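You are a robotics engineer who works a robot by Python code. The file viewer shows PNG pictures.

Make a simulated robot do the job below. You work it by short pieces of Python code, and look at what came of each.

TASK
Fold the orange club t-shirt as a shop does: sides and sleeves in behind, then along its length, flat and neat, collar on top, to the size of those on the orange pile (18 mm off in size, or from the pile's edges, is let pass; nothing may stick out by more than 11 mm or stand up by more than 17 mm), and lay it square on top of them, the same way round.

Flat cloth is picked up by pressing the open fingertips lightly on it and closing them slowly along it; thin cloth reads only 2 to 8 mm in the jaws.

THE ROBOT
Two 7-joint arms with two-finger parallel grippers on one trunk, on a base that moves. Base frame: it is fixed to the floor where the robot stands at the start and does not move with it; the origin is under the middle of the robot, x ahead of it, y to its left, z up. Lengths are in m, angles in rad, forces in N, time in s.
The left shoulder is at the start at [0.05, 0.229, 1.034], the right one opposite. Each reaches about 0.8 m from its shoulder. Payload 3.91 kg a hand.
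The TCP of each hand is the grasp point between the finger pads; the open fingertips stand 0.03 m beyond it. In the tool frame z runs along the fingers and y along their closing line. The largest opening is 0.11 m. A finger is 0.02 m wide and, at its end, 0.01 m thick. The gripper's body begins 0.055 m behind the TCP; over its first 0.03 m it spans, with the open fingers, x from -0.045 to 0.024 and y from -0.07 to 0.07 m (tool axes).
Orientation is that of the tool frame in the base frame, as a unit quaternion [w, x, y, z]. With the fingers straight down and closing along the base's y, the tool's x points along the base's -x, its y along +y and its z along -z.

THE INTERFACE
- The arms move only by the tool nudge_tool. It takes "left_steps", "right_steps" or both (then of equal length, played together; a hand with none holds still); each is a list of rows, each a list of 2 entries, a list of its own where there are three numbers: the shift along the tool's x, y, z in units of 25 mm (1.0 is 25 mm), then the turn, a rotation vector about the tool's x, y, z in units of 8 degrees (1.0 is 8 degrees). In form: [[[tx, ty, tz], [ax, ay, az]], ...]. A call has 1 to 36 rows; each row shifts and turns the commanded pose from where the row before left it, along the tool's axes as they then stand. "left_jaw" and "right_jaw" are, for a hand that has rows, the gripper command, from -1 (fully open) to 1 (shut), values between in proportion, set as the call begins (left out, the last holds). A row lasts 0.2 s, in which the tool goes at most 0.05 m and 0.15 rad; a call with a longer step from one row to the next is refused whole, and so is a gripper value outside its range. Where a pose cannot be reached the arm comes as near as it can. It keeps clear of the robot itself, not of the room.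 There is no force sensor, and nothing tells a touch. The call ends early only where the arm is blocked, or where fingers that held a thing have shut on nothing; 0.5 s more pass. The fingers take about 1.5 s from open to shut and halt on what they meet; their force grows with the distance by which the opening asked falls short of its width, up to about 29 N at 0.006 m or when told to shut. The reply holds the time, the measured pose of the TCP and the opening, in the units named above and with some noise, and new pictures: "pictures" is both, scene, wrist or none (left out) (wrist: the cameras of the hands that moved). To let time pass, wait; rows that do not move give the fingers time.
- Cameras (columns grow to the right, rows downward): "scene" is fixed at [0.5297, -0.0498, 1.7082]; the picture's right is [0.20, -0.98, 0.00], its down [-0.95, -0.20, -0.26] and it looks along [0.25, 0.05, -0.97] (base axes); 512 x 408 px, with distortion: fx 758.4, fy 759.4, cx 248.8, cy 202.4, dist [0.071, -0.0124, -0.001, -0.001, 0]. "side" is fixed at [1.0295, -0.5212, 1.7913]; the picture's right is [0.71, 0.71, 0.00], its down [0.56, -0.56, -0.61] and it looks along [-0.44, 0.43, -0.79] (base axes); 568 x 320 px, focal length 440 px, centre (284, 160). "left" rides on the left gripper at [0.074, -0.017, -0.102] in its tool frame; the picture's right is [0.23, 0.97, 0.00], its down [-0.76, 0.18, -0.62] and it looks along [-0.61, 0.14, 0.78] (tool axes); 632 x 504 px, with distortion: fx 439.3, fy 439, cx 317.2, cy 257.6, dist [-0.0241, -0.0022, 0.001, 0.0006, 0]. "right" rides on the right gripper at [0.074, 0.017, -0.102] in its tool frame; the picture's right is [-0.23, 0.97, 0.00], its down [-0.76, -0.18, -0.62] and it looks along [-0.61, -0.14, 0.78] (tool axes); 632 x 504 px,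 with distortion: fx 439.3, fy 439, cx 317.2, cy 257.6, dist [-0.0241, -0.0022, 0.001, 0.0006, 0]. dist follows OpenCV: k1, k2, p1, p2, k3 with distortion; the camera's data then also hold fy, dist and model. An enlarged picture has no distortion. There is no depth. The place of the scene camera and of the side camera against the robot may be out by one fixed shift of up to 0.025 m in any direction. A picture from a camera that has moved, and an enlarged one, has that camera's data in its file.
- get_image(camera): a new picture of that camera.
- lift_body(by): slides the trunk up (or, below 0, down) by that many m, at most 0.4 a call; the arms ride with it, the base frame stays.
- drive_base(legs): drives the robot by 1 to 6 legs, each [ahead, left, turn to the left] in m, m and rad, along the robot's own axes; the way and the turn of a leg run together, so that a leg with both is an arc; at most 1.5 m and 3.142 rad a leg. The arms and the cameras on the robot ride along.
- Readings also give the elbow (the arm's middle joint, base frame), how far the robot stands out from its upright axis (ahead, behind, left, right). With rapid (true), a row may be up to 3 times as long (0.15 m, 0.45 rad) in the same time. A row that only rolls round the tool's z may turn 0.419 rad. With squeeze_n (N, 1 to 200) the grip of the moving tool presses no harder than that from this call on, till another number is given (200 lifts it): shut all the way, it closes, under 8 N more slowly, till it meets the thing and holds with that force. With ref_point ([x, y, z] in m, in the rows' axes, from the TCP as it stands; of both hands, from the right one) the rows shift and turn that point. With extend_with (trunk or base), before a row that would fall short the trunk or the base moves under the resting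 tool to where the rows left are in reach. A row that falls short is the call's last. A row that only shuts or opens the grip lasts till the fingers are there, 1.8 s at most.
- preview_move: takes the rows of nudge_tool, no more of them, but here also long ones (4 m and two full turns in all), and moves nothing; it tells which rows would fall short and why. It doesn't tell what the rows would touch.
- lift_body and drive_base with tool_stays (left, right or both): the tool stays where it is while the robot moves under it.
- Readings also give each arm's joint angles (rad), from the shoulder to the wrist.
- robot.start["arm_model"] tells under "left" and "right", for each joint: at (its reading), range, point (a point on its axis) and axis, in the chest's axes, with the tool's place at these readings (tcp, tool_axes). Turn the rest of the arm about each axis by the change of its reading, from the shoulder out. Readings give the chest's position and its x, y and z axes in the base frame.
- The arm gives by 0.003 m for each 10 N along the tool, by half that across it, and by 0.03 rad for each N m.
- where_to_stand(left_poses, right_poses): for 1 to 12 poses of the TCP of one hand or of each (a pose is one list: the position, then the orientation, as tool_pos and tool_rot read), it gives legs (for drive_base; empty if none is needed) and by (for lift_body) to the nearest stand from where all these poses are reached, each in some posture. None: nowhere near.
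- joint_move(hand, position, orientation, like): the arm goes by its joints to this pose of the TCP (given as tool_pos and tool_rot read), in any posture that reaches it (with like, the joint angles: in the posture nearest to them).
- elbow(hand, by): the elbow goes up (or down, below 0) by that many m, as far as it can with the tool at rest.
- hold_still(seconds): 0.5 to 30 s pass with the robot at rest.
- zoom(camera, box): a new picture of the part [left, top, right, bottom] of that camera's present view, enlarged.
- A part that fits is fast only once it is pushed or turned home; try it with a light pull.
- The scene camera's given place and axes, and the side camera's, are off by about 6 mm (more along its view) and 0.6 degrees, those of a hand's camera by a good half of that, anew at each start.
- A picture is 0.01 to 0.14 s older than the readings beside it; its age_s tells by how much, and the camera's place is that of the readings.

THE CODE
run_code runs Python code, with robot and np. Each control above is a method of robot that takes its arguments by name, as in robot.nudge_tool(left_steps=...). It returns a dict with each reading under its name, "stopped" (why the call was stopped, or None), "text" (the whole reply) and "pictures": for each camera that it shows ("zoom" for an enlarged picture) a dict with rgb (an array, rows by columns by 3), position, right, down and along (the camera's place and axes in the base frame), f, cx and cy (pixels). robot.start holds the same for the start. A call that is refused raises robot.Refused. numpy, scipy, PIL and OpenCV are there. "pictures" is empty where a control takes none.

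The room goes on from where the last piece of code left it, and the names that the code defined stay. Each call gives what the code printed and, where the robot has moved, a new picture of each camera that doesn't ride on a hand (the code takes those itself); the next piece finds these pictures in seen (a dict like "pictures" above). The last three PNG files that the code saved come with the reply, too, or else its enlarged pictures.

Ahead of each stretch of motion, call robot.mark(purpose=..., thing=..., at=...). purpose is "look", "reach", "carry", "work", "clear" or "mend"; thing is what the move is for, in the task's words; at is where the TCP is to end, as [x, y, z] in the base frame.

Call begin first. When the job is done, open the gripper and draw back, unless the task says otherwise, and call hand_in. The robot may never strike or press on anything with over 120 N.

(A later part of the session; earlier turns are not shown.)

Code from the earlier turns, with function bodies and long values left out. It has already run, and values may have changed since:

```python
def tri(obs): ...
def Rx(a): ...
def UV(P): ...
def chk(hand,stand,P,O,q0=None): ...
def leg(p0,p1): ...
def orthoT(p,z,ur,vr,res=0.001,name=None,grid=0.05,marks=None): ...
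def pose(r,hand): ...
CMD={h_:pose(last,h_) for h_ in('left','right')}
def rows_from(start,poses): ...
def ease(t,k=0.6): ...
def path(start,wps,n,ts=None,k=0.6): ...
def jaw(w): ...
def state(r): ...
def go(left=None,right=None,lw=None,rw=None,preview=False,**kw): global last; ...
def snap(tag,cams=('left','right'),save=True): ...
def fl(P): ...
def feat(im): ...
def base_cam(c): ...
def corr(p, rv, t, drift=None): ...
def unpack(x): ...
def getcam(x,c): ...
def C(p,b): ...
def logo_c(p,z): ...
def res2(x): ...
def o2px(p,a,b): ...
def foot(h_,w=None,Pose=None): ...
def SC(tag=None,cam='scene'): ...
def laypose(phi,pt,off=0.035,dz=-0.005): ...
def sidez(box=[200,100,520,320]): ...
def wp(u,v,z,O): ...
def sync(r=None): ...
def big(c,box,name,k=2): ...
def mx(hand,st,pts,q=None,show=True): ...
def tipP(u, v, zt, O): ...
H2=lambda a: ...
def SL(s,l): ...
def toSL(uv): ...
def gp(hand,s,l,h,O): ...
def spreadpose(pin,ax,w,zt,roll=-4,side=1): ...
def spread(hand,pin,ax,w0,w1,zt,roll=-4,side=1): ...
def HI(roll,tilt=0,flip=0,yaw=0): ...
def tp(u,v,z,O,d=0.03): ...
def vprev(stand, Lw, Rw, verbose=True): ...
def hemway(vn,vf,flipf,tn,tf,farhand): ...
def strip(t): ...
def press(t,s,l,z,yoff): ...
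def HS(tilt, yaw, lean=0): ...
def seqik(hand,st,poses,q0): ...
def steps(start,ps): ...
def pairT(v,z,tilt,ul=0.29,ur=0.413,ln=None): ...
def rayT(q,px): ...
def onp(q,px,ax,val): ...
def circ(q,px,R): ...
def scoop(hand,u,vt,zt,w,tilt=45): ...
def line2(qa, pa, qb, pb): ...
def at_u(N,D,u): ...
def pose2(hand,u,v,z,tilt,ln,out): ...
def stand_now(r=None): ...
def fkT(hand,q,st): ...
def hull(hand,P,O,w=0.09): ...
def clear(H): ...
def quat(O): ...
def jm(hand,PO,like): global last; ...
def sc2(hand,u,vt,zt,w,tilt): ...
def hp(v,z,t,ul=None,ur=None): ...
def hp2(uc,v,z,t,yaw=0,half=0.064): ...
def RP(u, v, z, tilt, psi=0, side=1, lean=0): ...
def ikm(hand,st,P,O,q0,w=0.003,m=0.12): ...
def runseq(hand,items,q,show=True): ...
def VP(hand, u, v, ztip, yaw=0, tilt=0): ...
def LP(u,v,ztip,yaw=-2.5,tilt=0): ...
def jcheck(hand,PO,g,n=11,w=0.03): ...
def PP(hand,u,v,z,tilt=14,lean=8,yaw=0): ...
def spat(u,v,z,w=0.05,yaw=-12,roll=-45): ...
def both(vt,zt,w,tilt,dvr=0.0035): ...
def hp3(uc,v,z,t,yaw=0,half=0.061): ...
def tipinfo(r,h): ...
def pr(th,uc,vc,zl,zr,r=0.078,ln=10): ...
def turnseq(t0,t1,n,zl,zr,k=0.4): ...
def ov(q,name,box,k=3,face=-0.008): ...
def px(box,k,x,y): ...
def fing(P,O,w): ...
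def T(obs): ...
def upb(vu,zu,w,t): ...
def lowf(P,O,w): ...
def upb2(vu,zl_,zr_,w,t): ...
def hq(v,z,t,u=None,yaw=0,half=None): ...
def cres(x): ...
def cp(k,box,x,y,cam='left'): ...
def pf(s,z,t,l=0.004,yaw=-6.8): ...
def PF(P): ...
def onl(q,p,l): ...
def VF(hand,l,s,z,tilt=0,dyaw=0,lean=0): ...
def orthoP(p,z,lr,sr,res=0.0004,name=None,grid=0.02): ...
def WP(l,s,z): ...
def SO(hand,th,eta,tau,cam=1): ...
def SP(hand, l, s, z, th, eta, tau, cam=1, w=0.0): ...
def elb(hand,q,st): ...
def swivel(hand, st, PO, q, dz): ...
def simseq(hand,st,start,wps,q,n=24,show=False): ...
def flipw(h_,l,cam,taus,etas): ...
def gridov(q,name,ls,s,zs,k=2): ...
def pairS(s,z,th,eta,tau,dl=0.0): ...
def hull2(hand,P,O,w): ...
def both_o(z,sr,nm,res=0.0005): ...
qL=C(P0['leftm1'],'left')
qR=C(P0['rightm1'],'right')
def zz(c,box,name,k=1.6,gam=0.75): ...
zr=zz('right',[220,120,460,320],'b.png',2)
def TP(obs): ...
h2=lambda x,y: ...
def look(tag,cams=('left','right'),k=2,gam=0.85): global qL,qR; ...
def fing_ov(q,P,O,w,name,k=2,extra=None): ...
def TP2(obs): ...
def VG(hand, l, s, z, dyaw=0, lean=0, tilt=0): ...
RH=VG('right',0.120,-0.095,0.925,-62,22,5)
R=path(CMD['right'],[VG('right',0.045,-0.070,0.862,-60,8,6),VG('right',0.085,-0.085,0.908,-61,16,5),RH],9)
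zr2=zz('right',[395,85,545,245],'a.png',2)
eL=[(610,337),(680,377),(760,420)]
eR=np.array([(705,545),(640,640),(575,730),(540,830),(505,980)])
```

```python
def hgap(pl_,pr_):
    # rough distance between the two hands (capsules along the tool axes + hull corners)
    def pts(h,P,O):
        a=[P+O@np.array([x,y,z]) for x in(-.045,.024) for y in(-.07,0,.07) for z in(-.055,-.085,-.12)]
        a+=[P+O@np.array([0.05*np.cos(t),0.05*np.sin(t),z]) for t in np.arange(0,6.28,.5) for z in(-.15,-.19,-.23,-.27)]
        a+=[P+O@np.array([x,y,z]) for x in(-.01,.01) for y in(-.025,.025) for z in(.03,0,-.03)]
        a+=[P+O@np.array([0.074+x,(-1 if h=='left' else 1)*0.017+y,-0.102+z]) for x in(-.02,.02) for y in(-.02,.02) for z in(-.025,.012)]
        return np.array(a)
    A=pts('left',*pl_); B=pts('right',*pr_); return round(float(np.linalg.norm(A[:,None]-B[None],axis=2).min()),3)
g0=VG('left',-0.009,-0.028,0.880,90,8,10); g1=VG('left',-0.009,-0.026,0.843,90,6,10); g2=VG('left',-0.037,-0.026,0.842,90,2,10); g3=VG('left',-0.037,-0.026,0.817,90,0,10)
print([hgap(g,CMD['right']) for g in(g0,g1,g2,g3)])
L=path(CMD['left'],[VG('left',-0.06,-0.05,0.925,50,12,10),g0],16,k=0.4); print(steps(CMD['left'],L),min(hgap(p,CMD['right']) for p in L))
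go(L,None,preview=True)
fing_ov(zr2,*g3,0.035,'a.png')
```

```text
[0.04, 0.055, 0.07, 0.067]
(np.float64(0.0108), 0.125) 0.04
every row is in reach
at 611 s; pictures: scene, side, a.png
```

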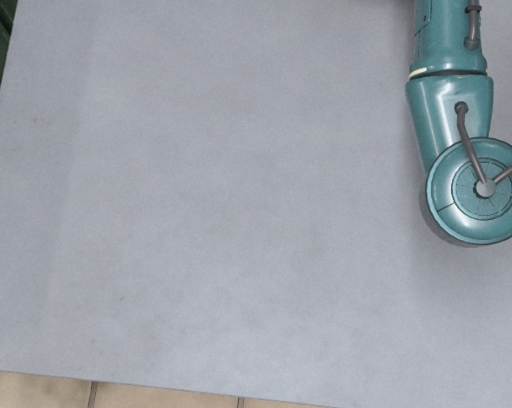

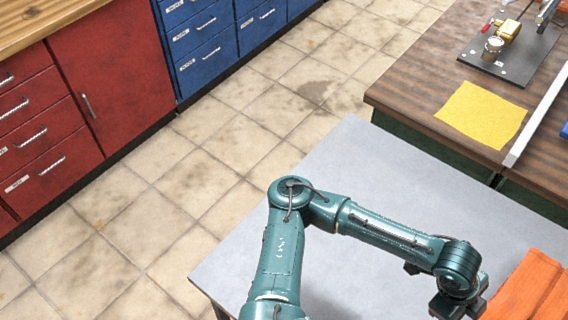

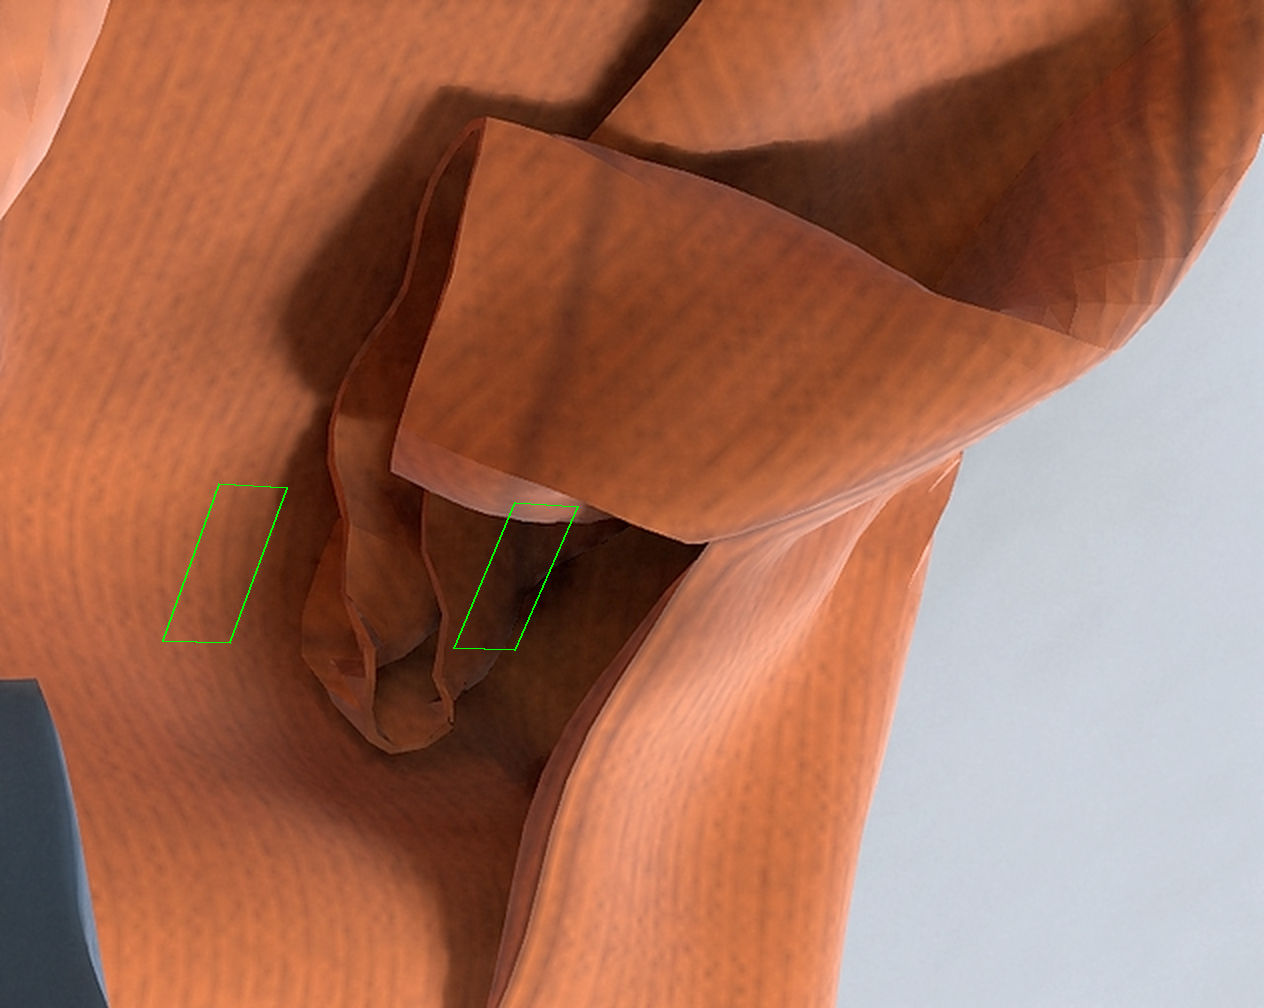

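```python
g0=VG('left',-0.008,-0.027,0.882,90,10,10); g1=VG('left',-0.008,-0.024,0.844,90,7,10); g2=VG('left',-0.038,-0.024,0.842,90,2,10); g3=VG('left',-0.038,-0.024,0.816,90,0,10)
robot.mark(purpose='mend',thing='left sleeve of the orange t-shirt',at=list(g3[0]))
L=path(CMD['left'],[VG('left',-0.06,-0.05,0.925,50,12,10),g0],15,k=0.3)+path(g0,[g1],3,k=0.2)+path(g1,[g2],3,k=0.4)
print(steps(CMD['left'],L))
r=go(L,None,lw=0.035)
look('m5',cams=('left',)); zr3=zz('right',[375,85,545,255],'a.png',2)
```

```text
(np.float64(0.0139), 0.127)
left uvz [0.6303 0.2729 0.8717] err mm [ 0.1 -0.8  0.2] rot 0.7 w 0.0348 q [ 1.16  0.33 -1.38  1.65  1.02 -1.56  1.31]
right uvz [0.7882 0.1807 0.9538] err mm [-0.6 -0.9  1.1] rot 0.3 w 0.0048 q [ 1.12  0.93 -1.13  2.05  1.51 -1.39  0.48]
t 615.5 stopped None chest [ 0.5613 -0.1911  1.1583]
["left joints allow a turn about the tool's z of: [4.363, -2.443]"]
a.png (1264, 1008)
at 616 s; pictures: scene, side, left.png, a.png
```

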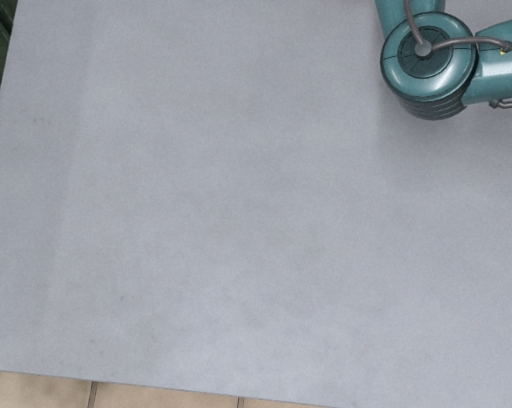

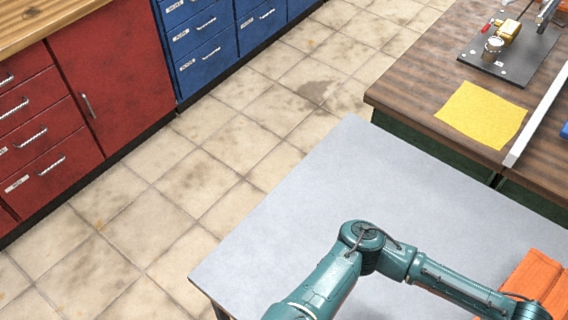

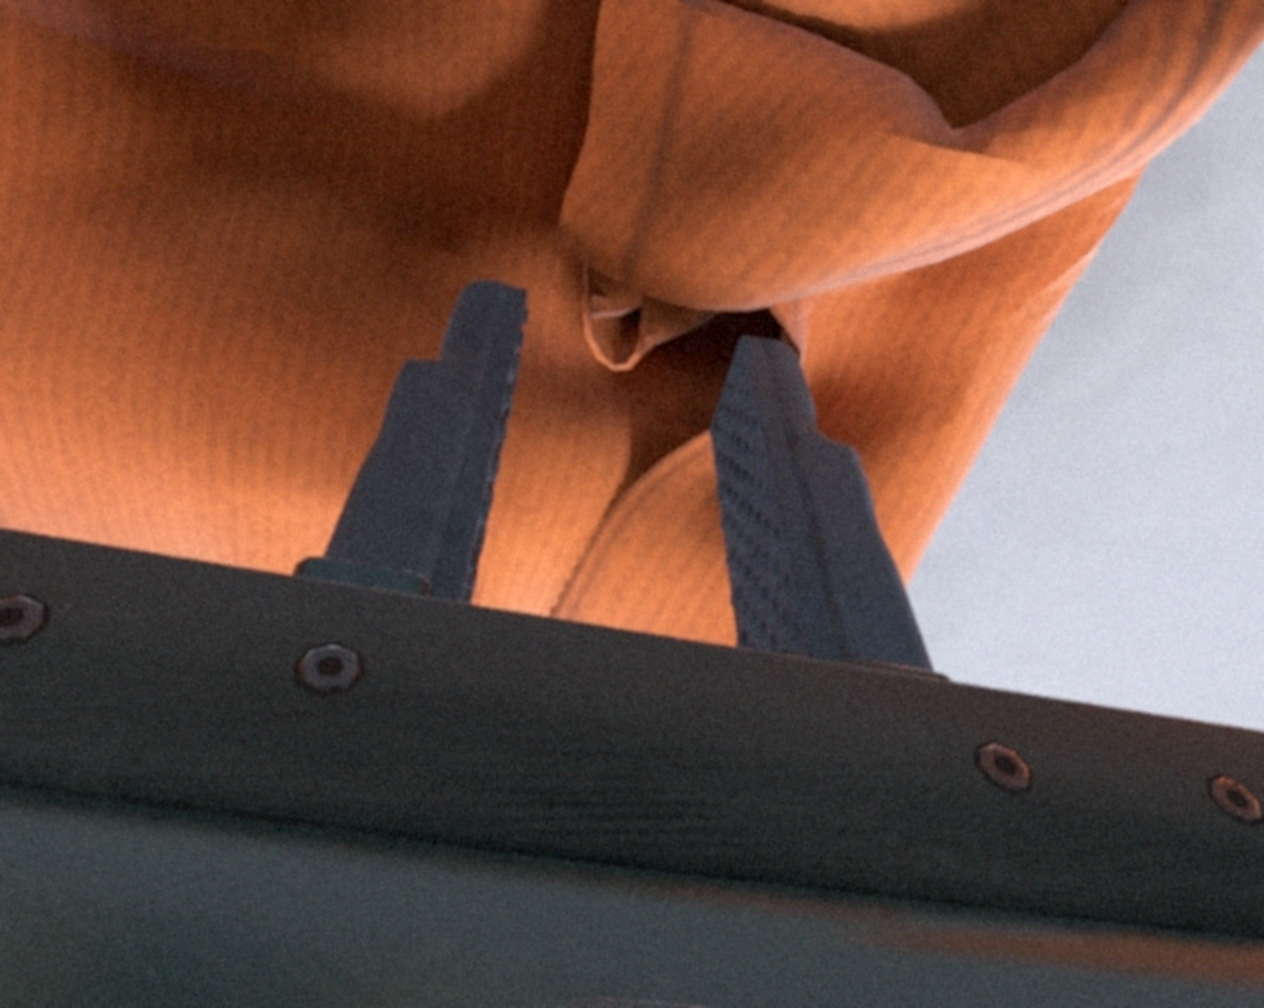

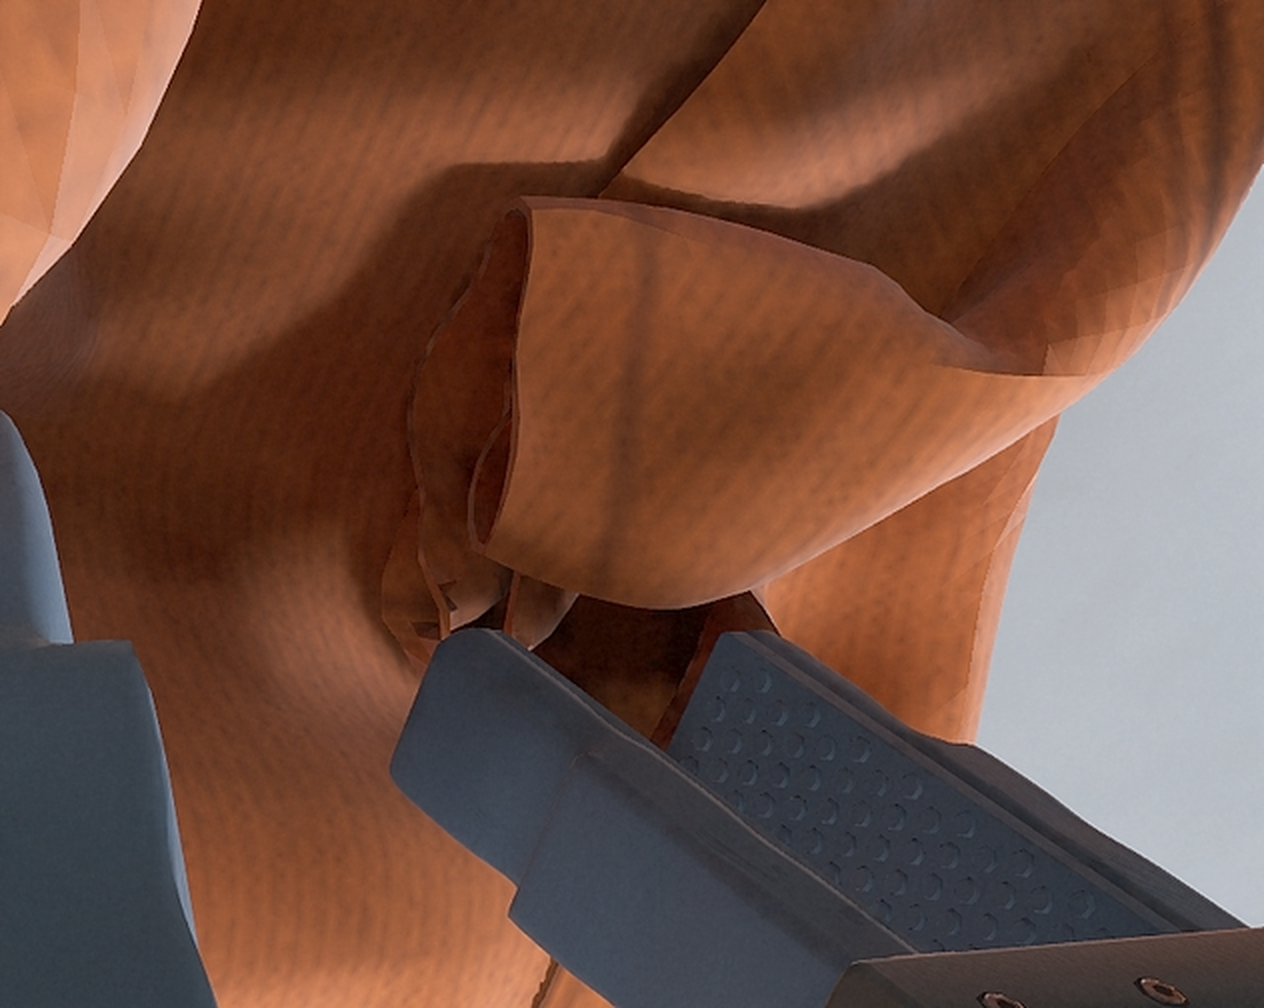

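```python
zl3=zz('left',[230,70,420,240],'b.png',2)
fing_ov(zl3,*g3,0.035,'b.png')
fing_ov(zr3,*g3,0.035,'a.png')
for nm,a,b in [('Cl',(562,228),(482,548)),('stitch',(632,280),(610,603)),('loop',(720,310),(680,607)),('nub',(590,305),(425,625))]:
    print(nm,TP2([(qL,h2(*a)),(zr3,h2(*b))]))
for z in(0.825,0.832,0.838): print(PF(onp(qL,h2(622,368),2,z)).round(4))
```

```text
b.png (1264, 1008)
Cl (array([-0.0226, -0.0404,  0.8354]), [0.0023, 0.0023])
stitch (array([-0.0351, -0.0407,  0.8458]), [0.0023, 0.0023])
loop (array([-0.0502, -0.0378,  0.8429]), [0.0018, 0.0018])
nub (array([-0.0298, -0.0217,  0.8267]), [0.0017, 0.0017])
[-0.0387 -0.0097  0.825 ]
[-0.0382 -0.0153  0.832 ]
[-0.0377 -0.0201  0.838 ]
at 616 s; pictures: b.png, a.png
```

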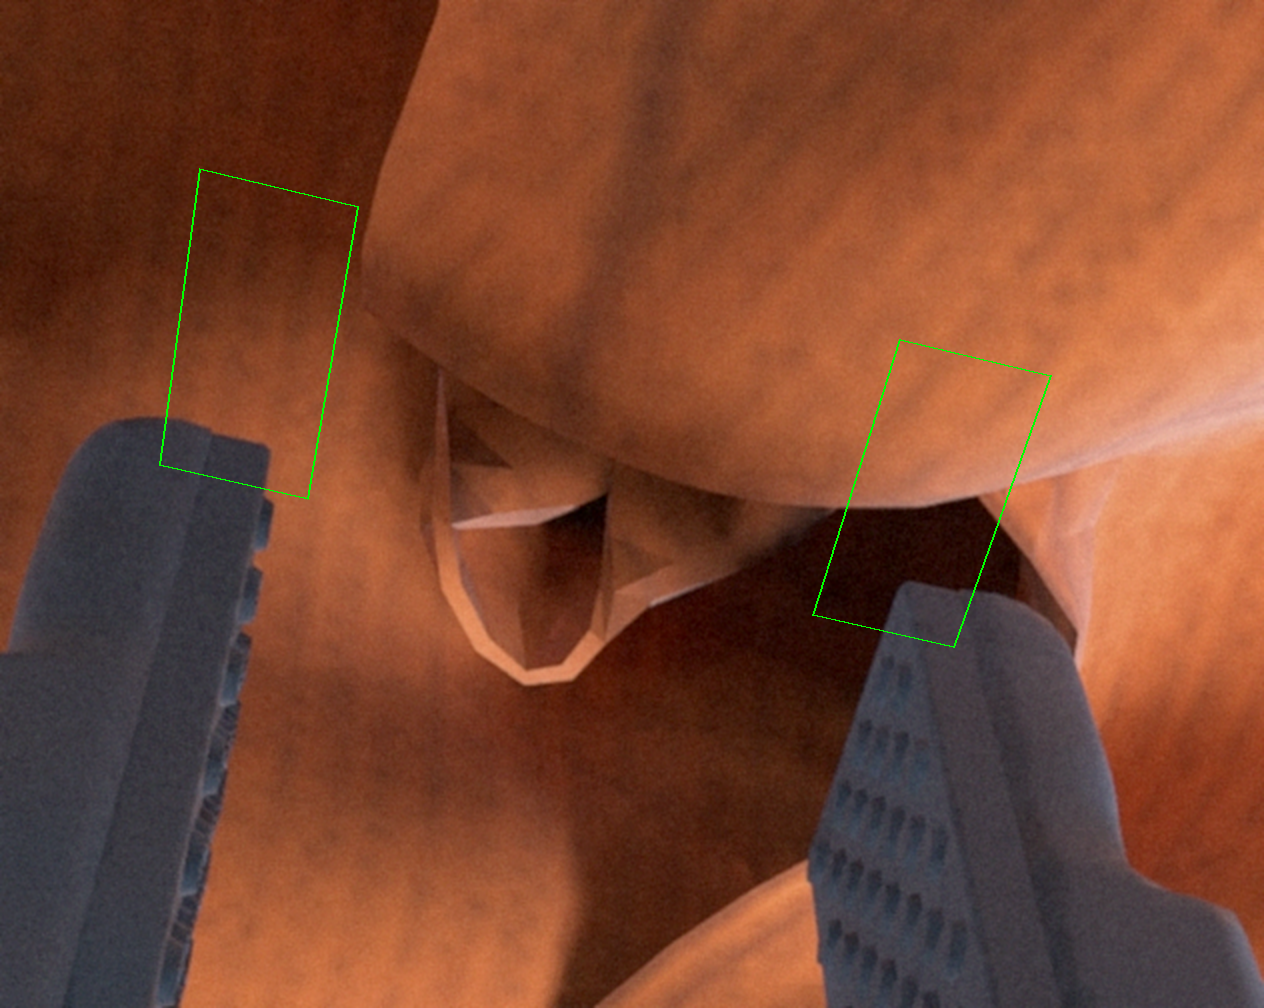

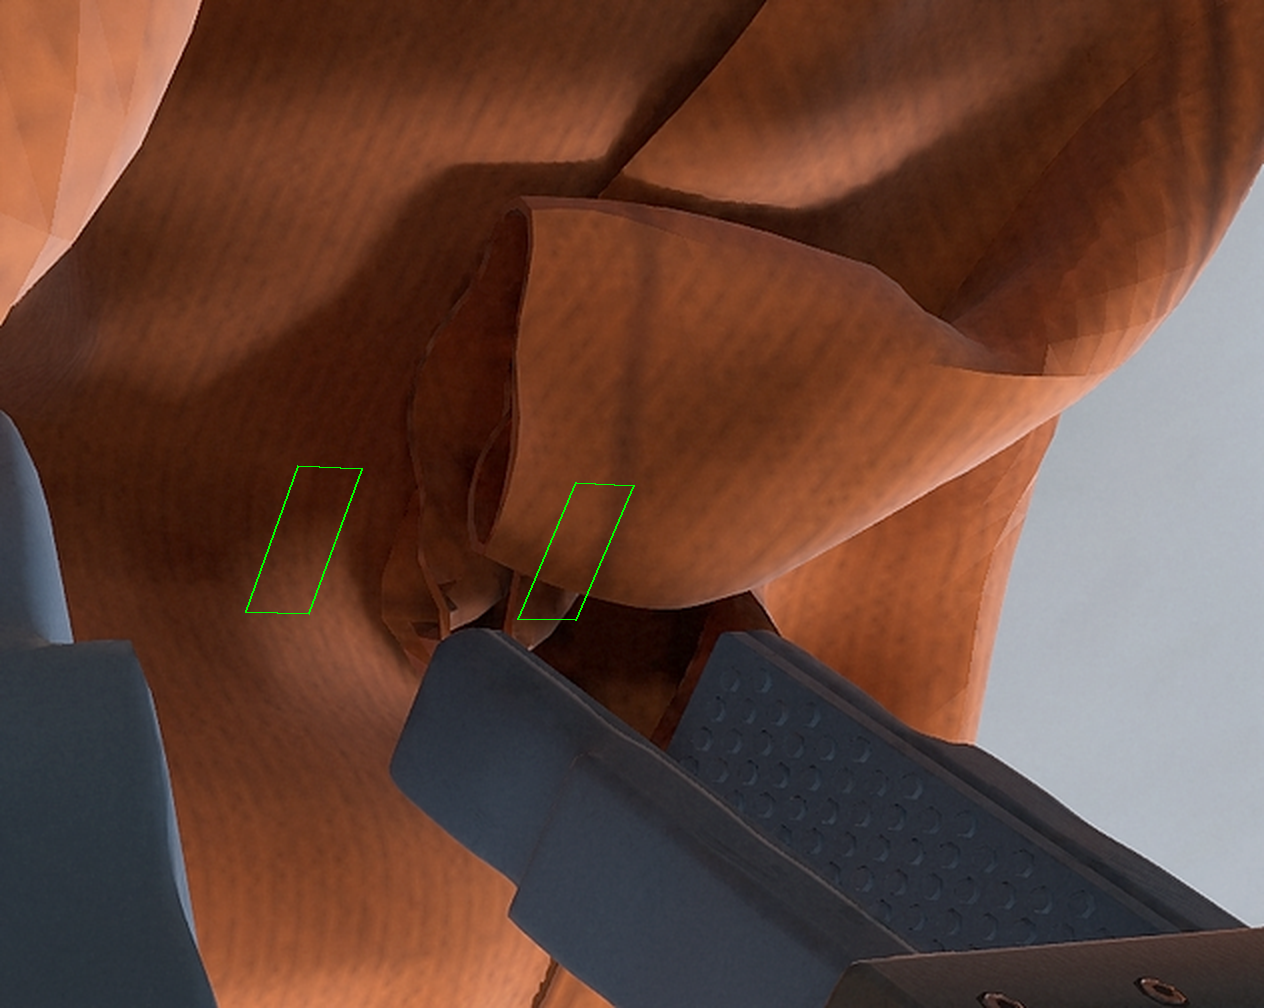

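```python
g3=VG('left',-0.037,-0.0225,0.8195,90,0,2)
L=path(CMD['left'],[VG('left',-0.038,-0.021,0.834,90,1,5),g3],4)
r=go(L,None)
r=go([g3],None,lw=0.0)
look('m6',cams=('left',)); zr4=zz('right',[375,85,545,255],'a.png',2)
```

```text
left uvz [0.6328 0.278  0.8494] err mm [-0.2 -1.1 -0.1] rot 0.3 w 0.0348 q [ 1.14  0.26 -1.37  1.47  1.12 -1.59  1.21]
right uvz [0.7881 0.1807 0.9539] err mm [-0.7 -0.9  1.2] rot 0.3 w 0.0048 q [ 1.12  0.93 -1.13  2.05  1.51 -1.39  0.48]
t 616.7 stopped None chest [ 0.5613 -0.1912  1.1584]
["left joints allow a turn about the tool's z of: [4.189, -2.269]"]
left uvz [0.633  0.2783 0.8493] err mm [-0.  -0.7 -0.2] rot 0.1 w 0.0026 q [ 1.14  0.26 -1.37  1.46  1.12 -1.59  1.2 ]
right uvz [0.7881 0.1807 0.9539] err mm [-0.7 -0.9  1.2] rot 0.3 w 0.0048 q [ 1.12  0.93 -1.13  2.05  1.51 -1.39  0.48]
t 618.2 stopped None chest [ 0.5613 -0.1912  1.1584]
["left joints allow a turn about the tool's z of: [4.189, -2.269]"]
a.png (1264, 1008)
at 621 s; pictures: scene, side, left.png, a.png
```

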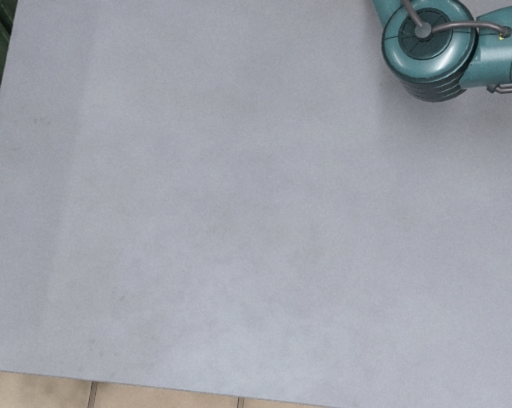

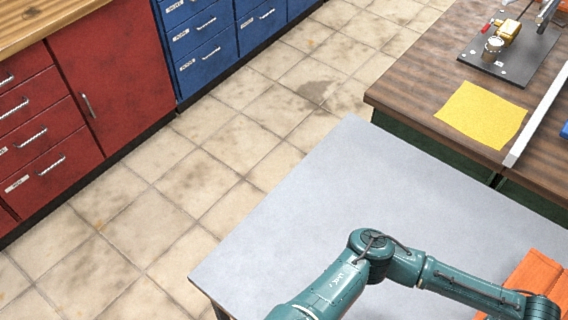

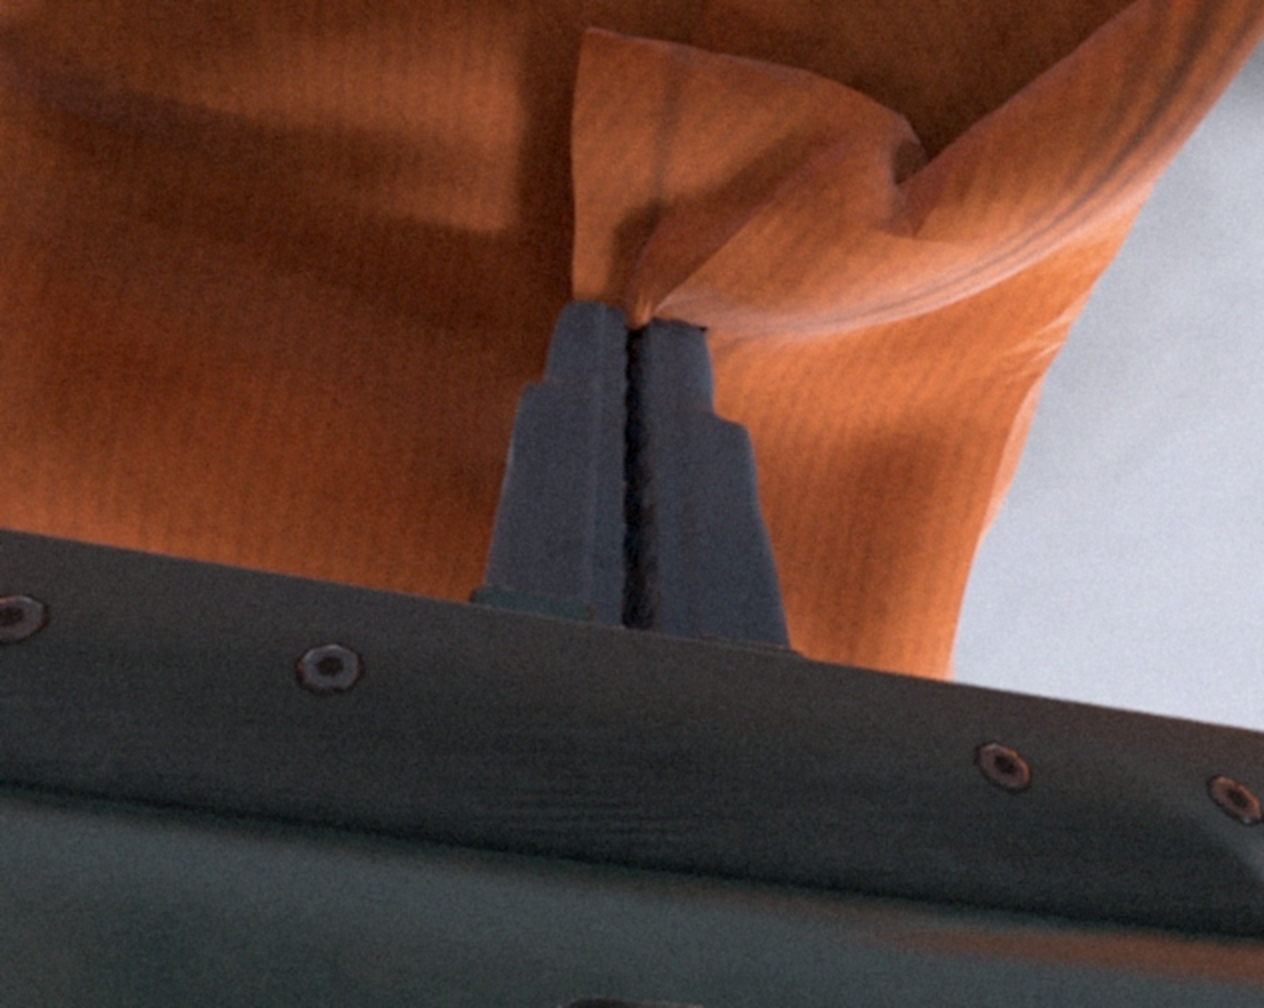

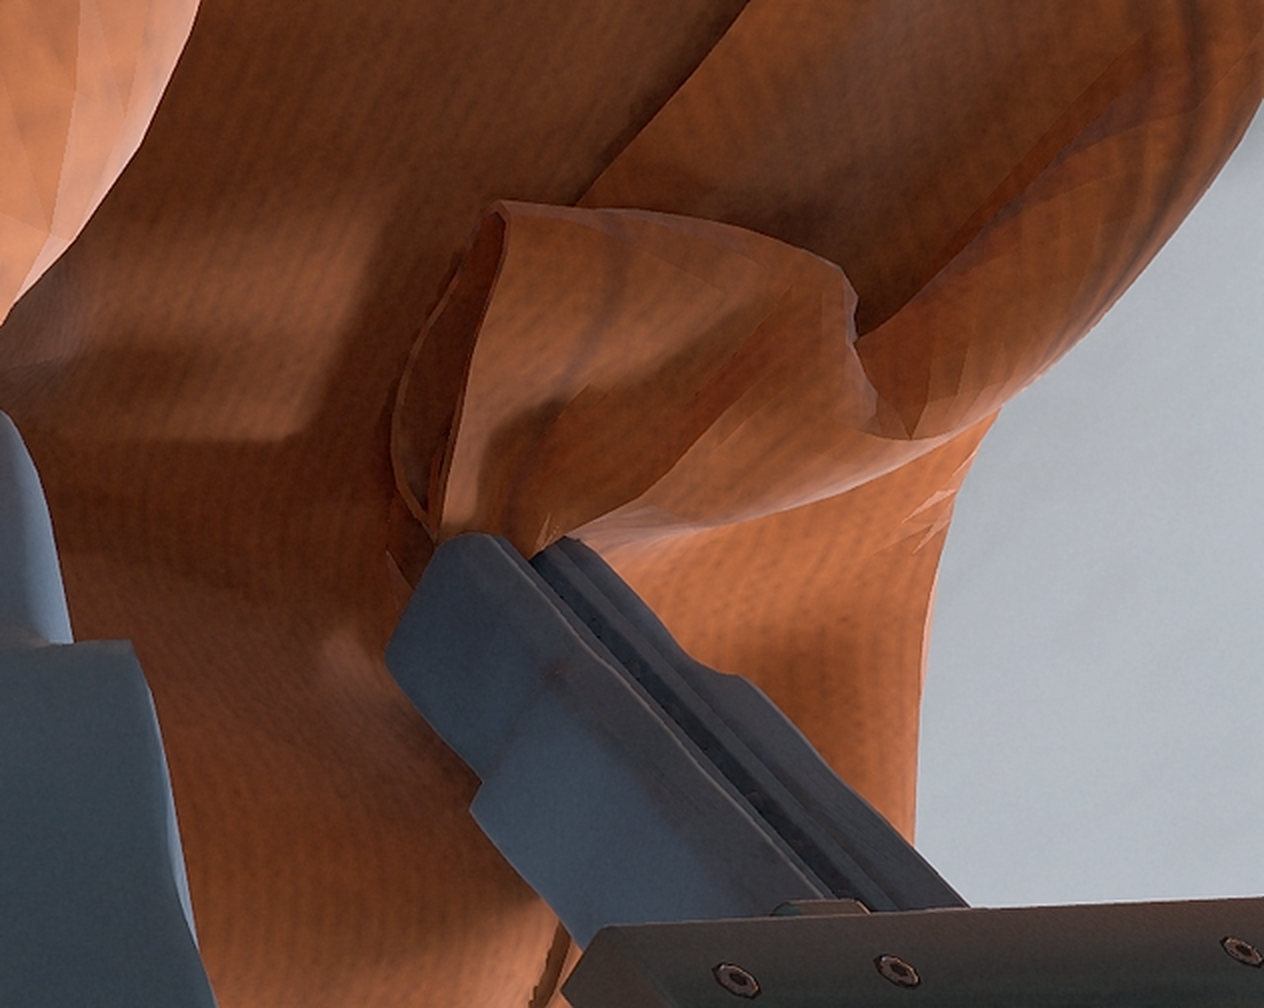

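```python
g4=VG('left',0.012,-0.045,0.862,75,14,2)
robot.mark(purpose='mend',thing='left sleeve of the orange t-shirt',at=list(g4[0]))
L=path(CMD['left'],[VG('left',-0.015,-0.030,0.838,85,6,2),g4],6); print(steps(CMD['left'],L),min(hgap(p,CMD['right']) for p in L))
r=go(L,None)
look('m7')
```

```text
(np.float64(0.0139), 0.081) 0.043
left uvz [0.6711 0.2502 0.8913] err mm [ 0.1 -0.6  0.2] rot 0.3 w 0.0025 q [ 1.13  0.29 -1.28  1.61  1.19 -1.48  1.01]
right uvz [0.7881 0.1807 0.9538] err mm [-0.7 -0.9  1.1] rot 0.3 w 0.0048 q [ 1.12  0.93 -1.13  2.05  1.51 -1.39  0.48]
t 623.5 stopped None chest [ 0.5613 -0.1911  1.1584]
["left joints allow a turn about the tool's z of: [4.014, -2.443]"]
at 623 s; pictures: scene, side, left.png, right.png
```

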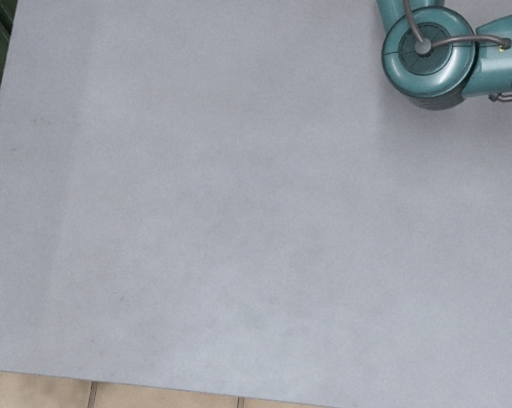

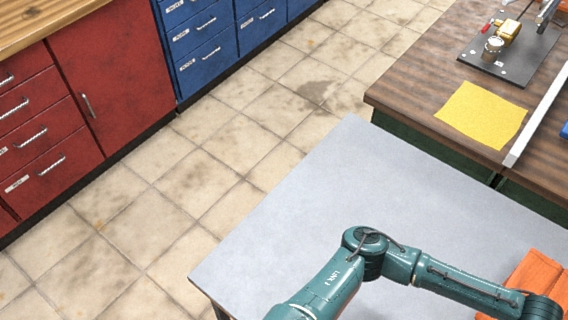

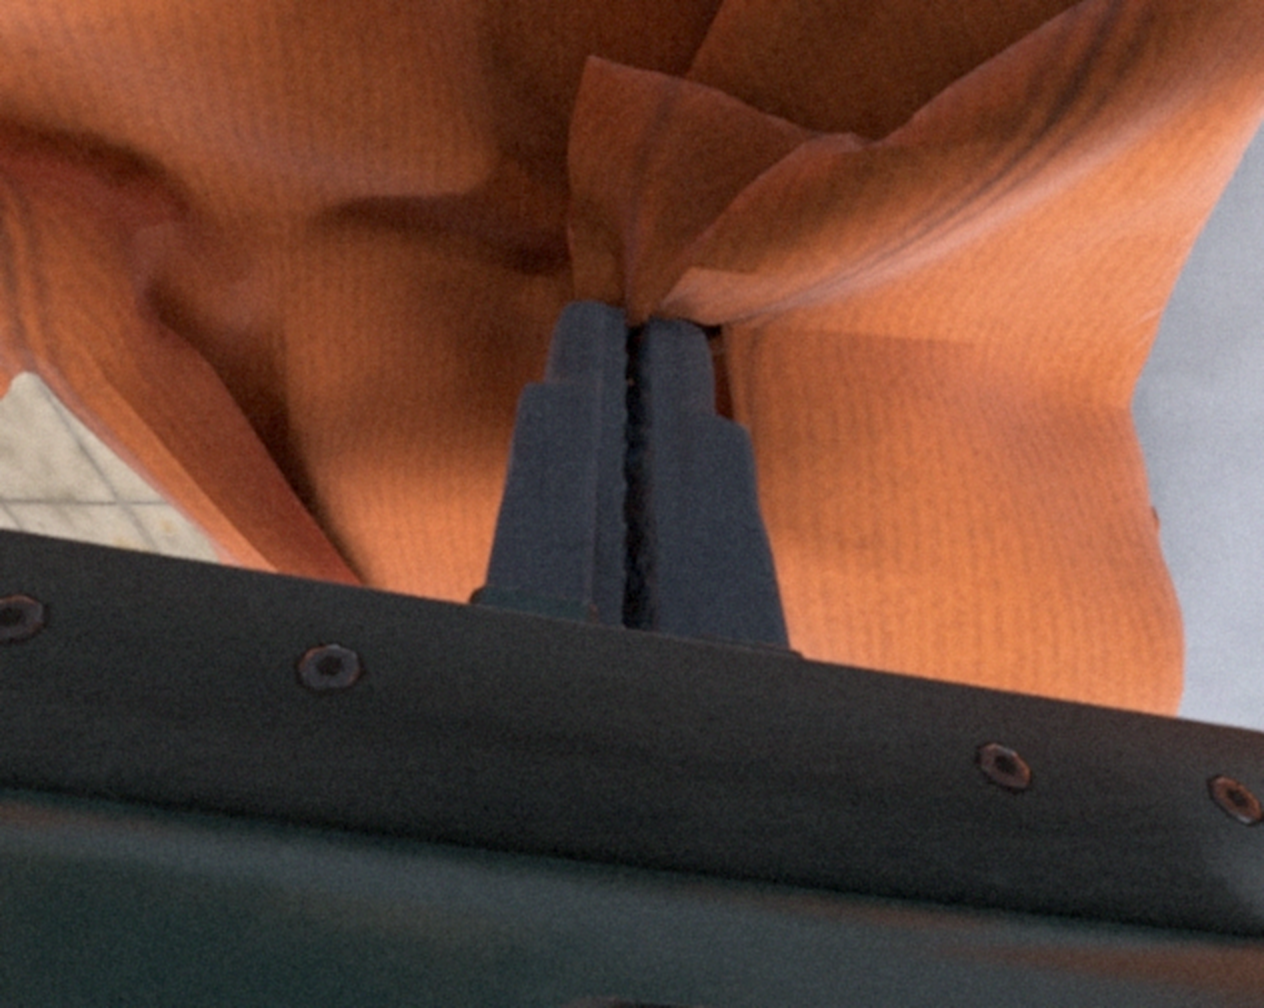

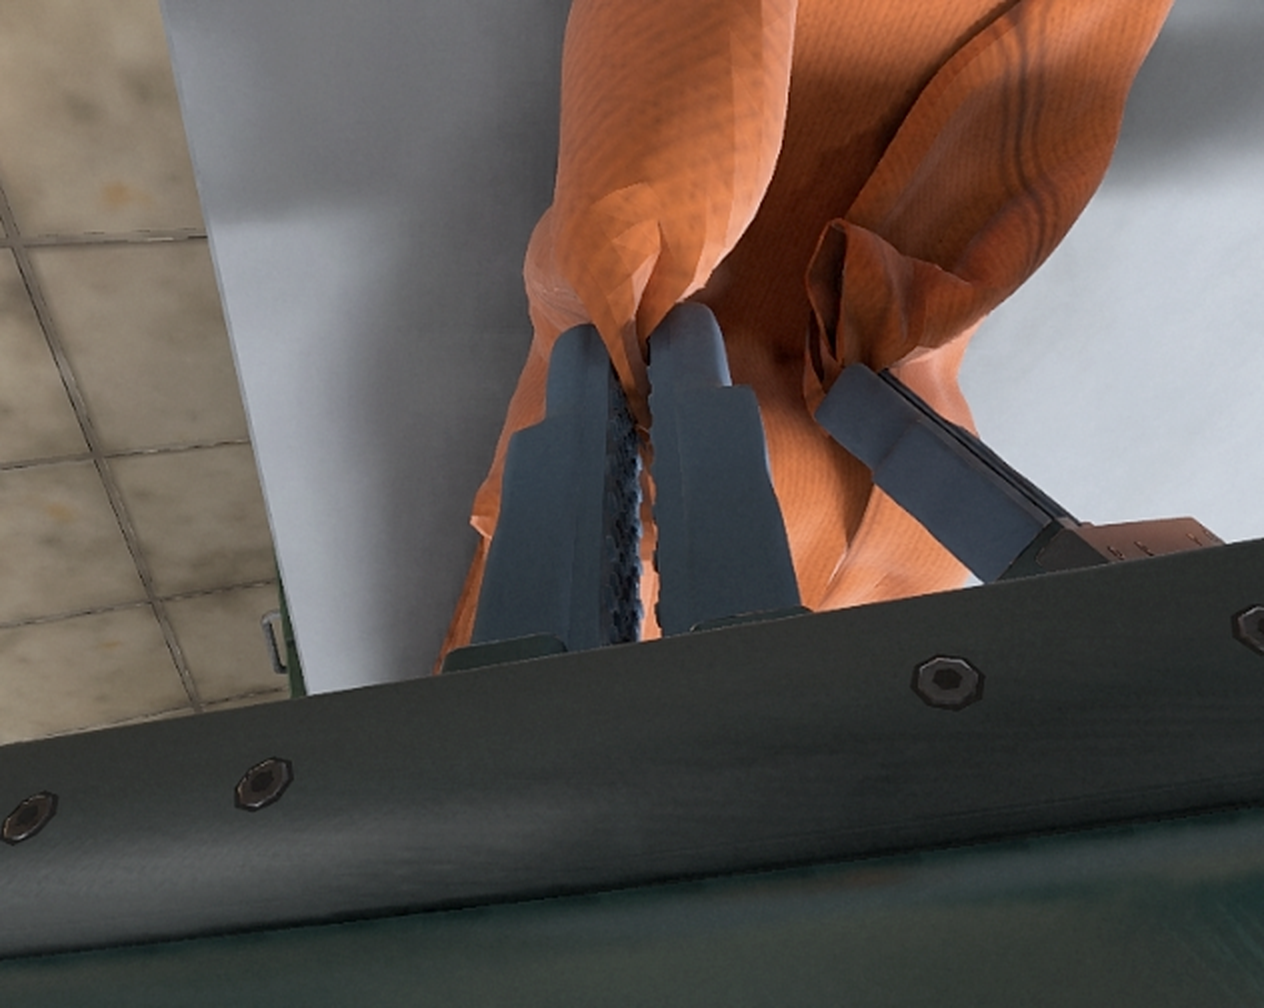

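```python
g5=VG('left',0.026,-0.046,0.814,75,14,2)
robot.mark(purpose='mend',thing='left sleeve of the orange t-shirt',at=list(g5[0]))
L=path(CMD['left'],[VG('left',0.023,-0.046,0.835,75,14,2),g5],5); print(steps(CMD['left'],L),min(hgap(p,CMD['right']) for p in L))
r=go(L,None)
g6=VG('left',0.018,-0.048,0.818,75,14,2); g7=VG('left',-0.002,-0.052,0.848,75,14,2); g8=VG('left',-0.012,-0.056,0.885,70,14,2)
L=[g5]+path(g5,[g6,g7,g8],8)
r=go(L,None,lw=0.04)
look('m8')
```

```text
(np.float64(0.0132), 0.0) 0.034
left uvz [0.6846 0.247  0.843 ] err mm [-0.1 -0.8 -0.1] rot 0.4 w 0.0025 q [ 1.08  0.25 -1.34  1.52  1.13 -1.39  0.99]
right uvz [0.7881 0.1807 0.9539] err mm [-0.7 -0.9  1.2] rot 0.3 w 0.0048 q [ 1.12  0.93 -1.13  2.05  1.51 -1.39  0.48]
t 624.9 stopped None chest [ 0.5613 -0.1912  1.1583]
["left joints allow a turn about the tool's z of: [4.014, -2.618]"]
left uvz [0.6449 0.2431 0.9141] err mm [-0.8 -0.3  0. ] rot 0.5 w 0.0406 q [ 1.16  0.38 -1.26  1.73  1.24 -1.52  0.96]
right uvz [0.7881 0.1807 0.9538] err mm [-0.7 -0.9  1.1] rot 0.3 w 0.0048 q [ 1.12  0.93 -1.13  2.05  1.51 -1.39  0.48]
t 627.7 stopped None chest [ 0.5613 -0.1911  1.1583]
["left joints allow a turn about the tool's z of: [4.014, -2.269]"]
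at 628 s; pictures: scene, side, left.png, right.png
```

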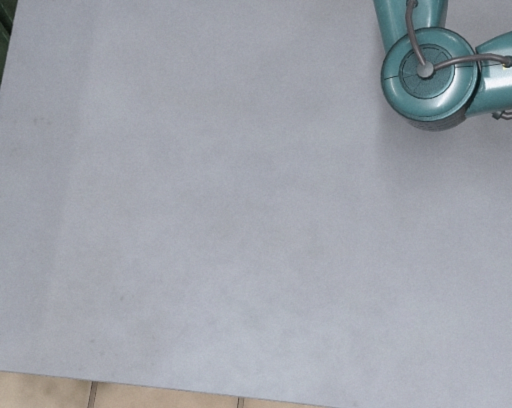

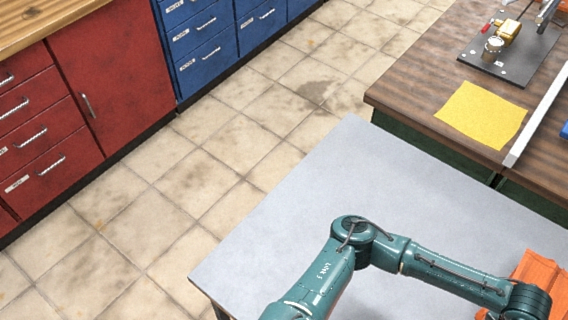

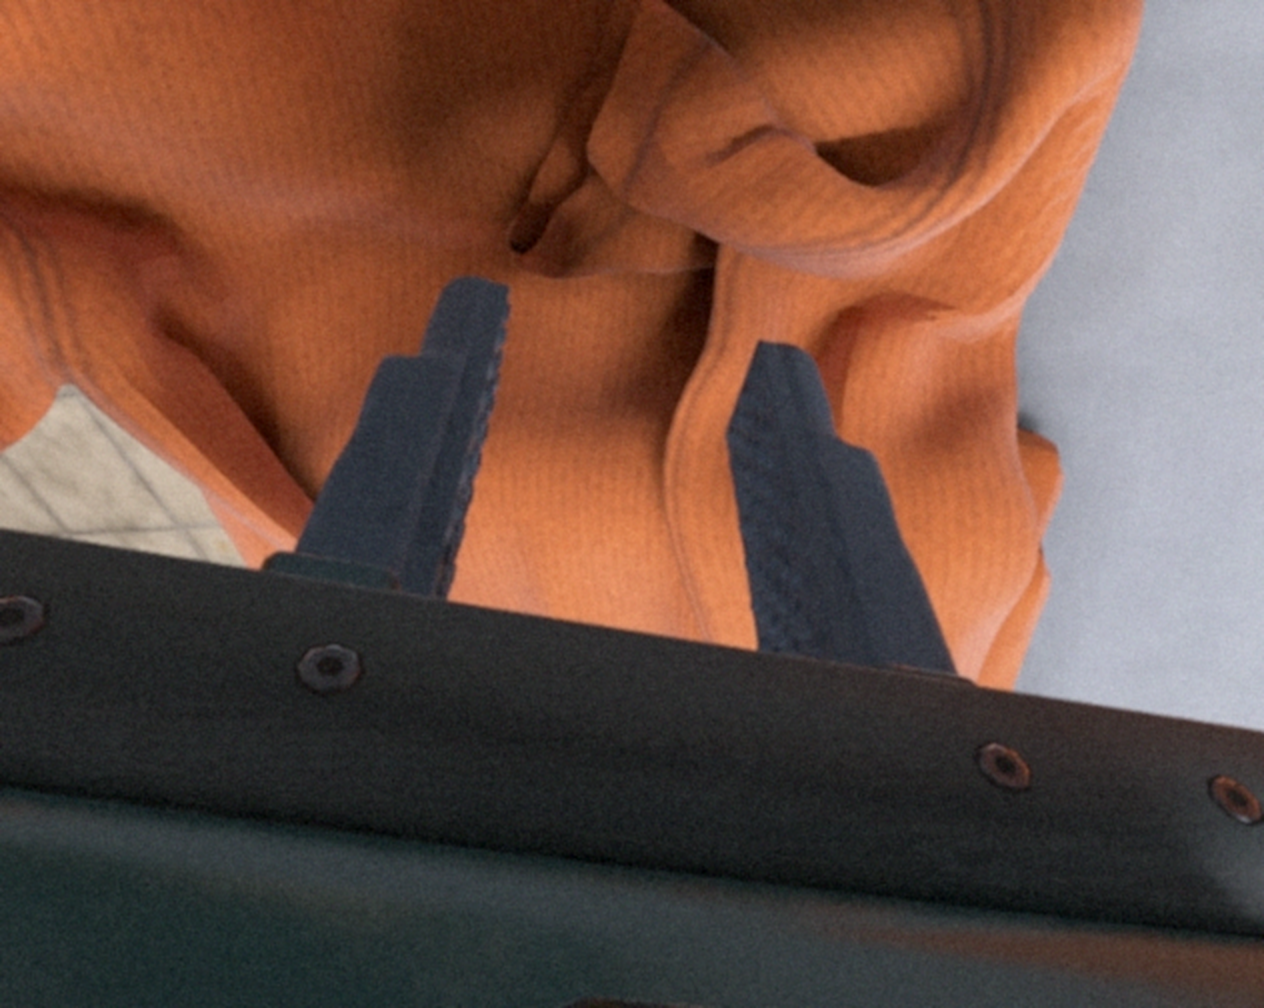

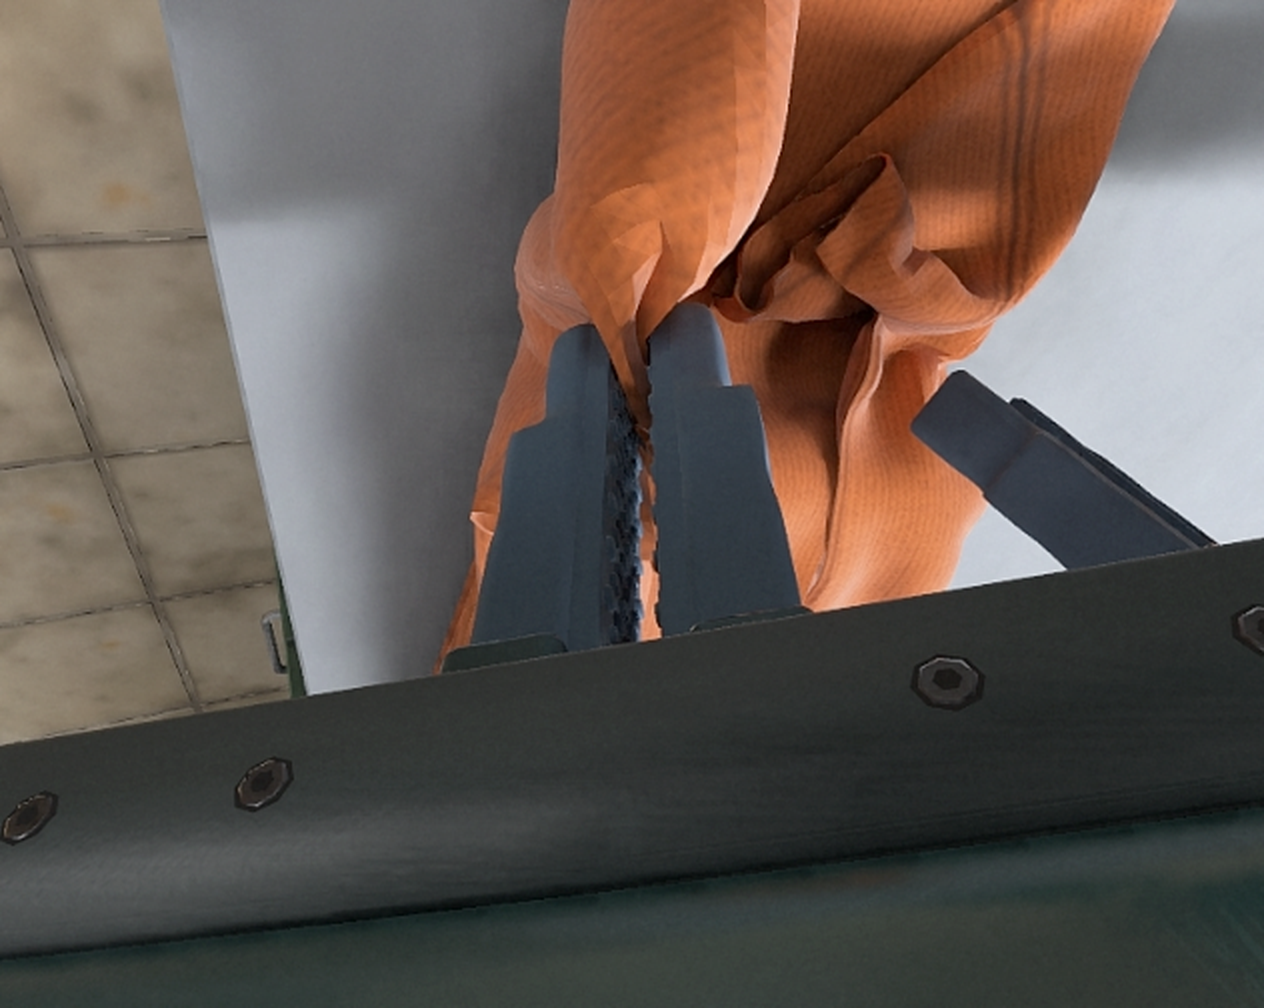

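```python
zl5=zz('left',[220,0,400,160],'a.png',2); zr5=zz('right',[330,50,480,190],'b.png',2)
print(TP2([(qL,h2(518,250)),(qR,h2(748,308))]),TP2([(qL,h2(588,152)),(qR,h2(818,250))]),TP2([(qL,h2(718,243)),(qR,h2(878,315))]))
```

```text
a.png (1264, 1008)
b.png (1264, 1008)
(array([ 0.0292, -0.0499,  0.8289]), [0.0013, 0.0013]) (array([ 0.0096, -0.0702,  0.8248]), [0.0014, 0.0014]) (array([-0.0194, -0.0531,  0.8335]), [0.001, 0.001])
at 628 s; pictures: a.png, b.png
```

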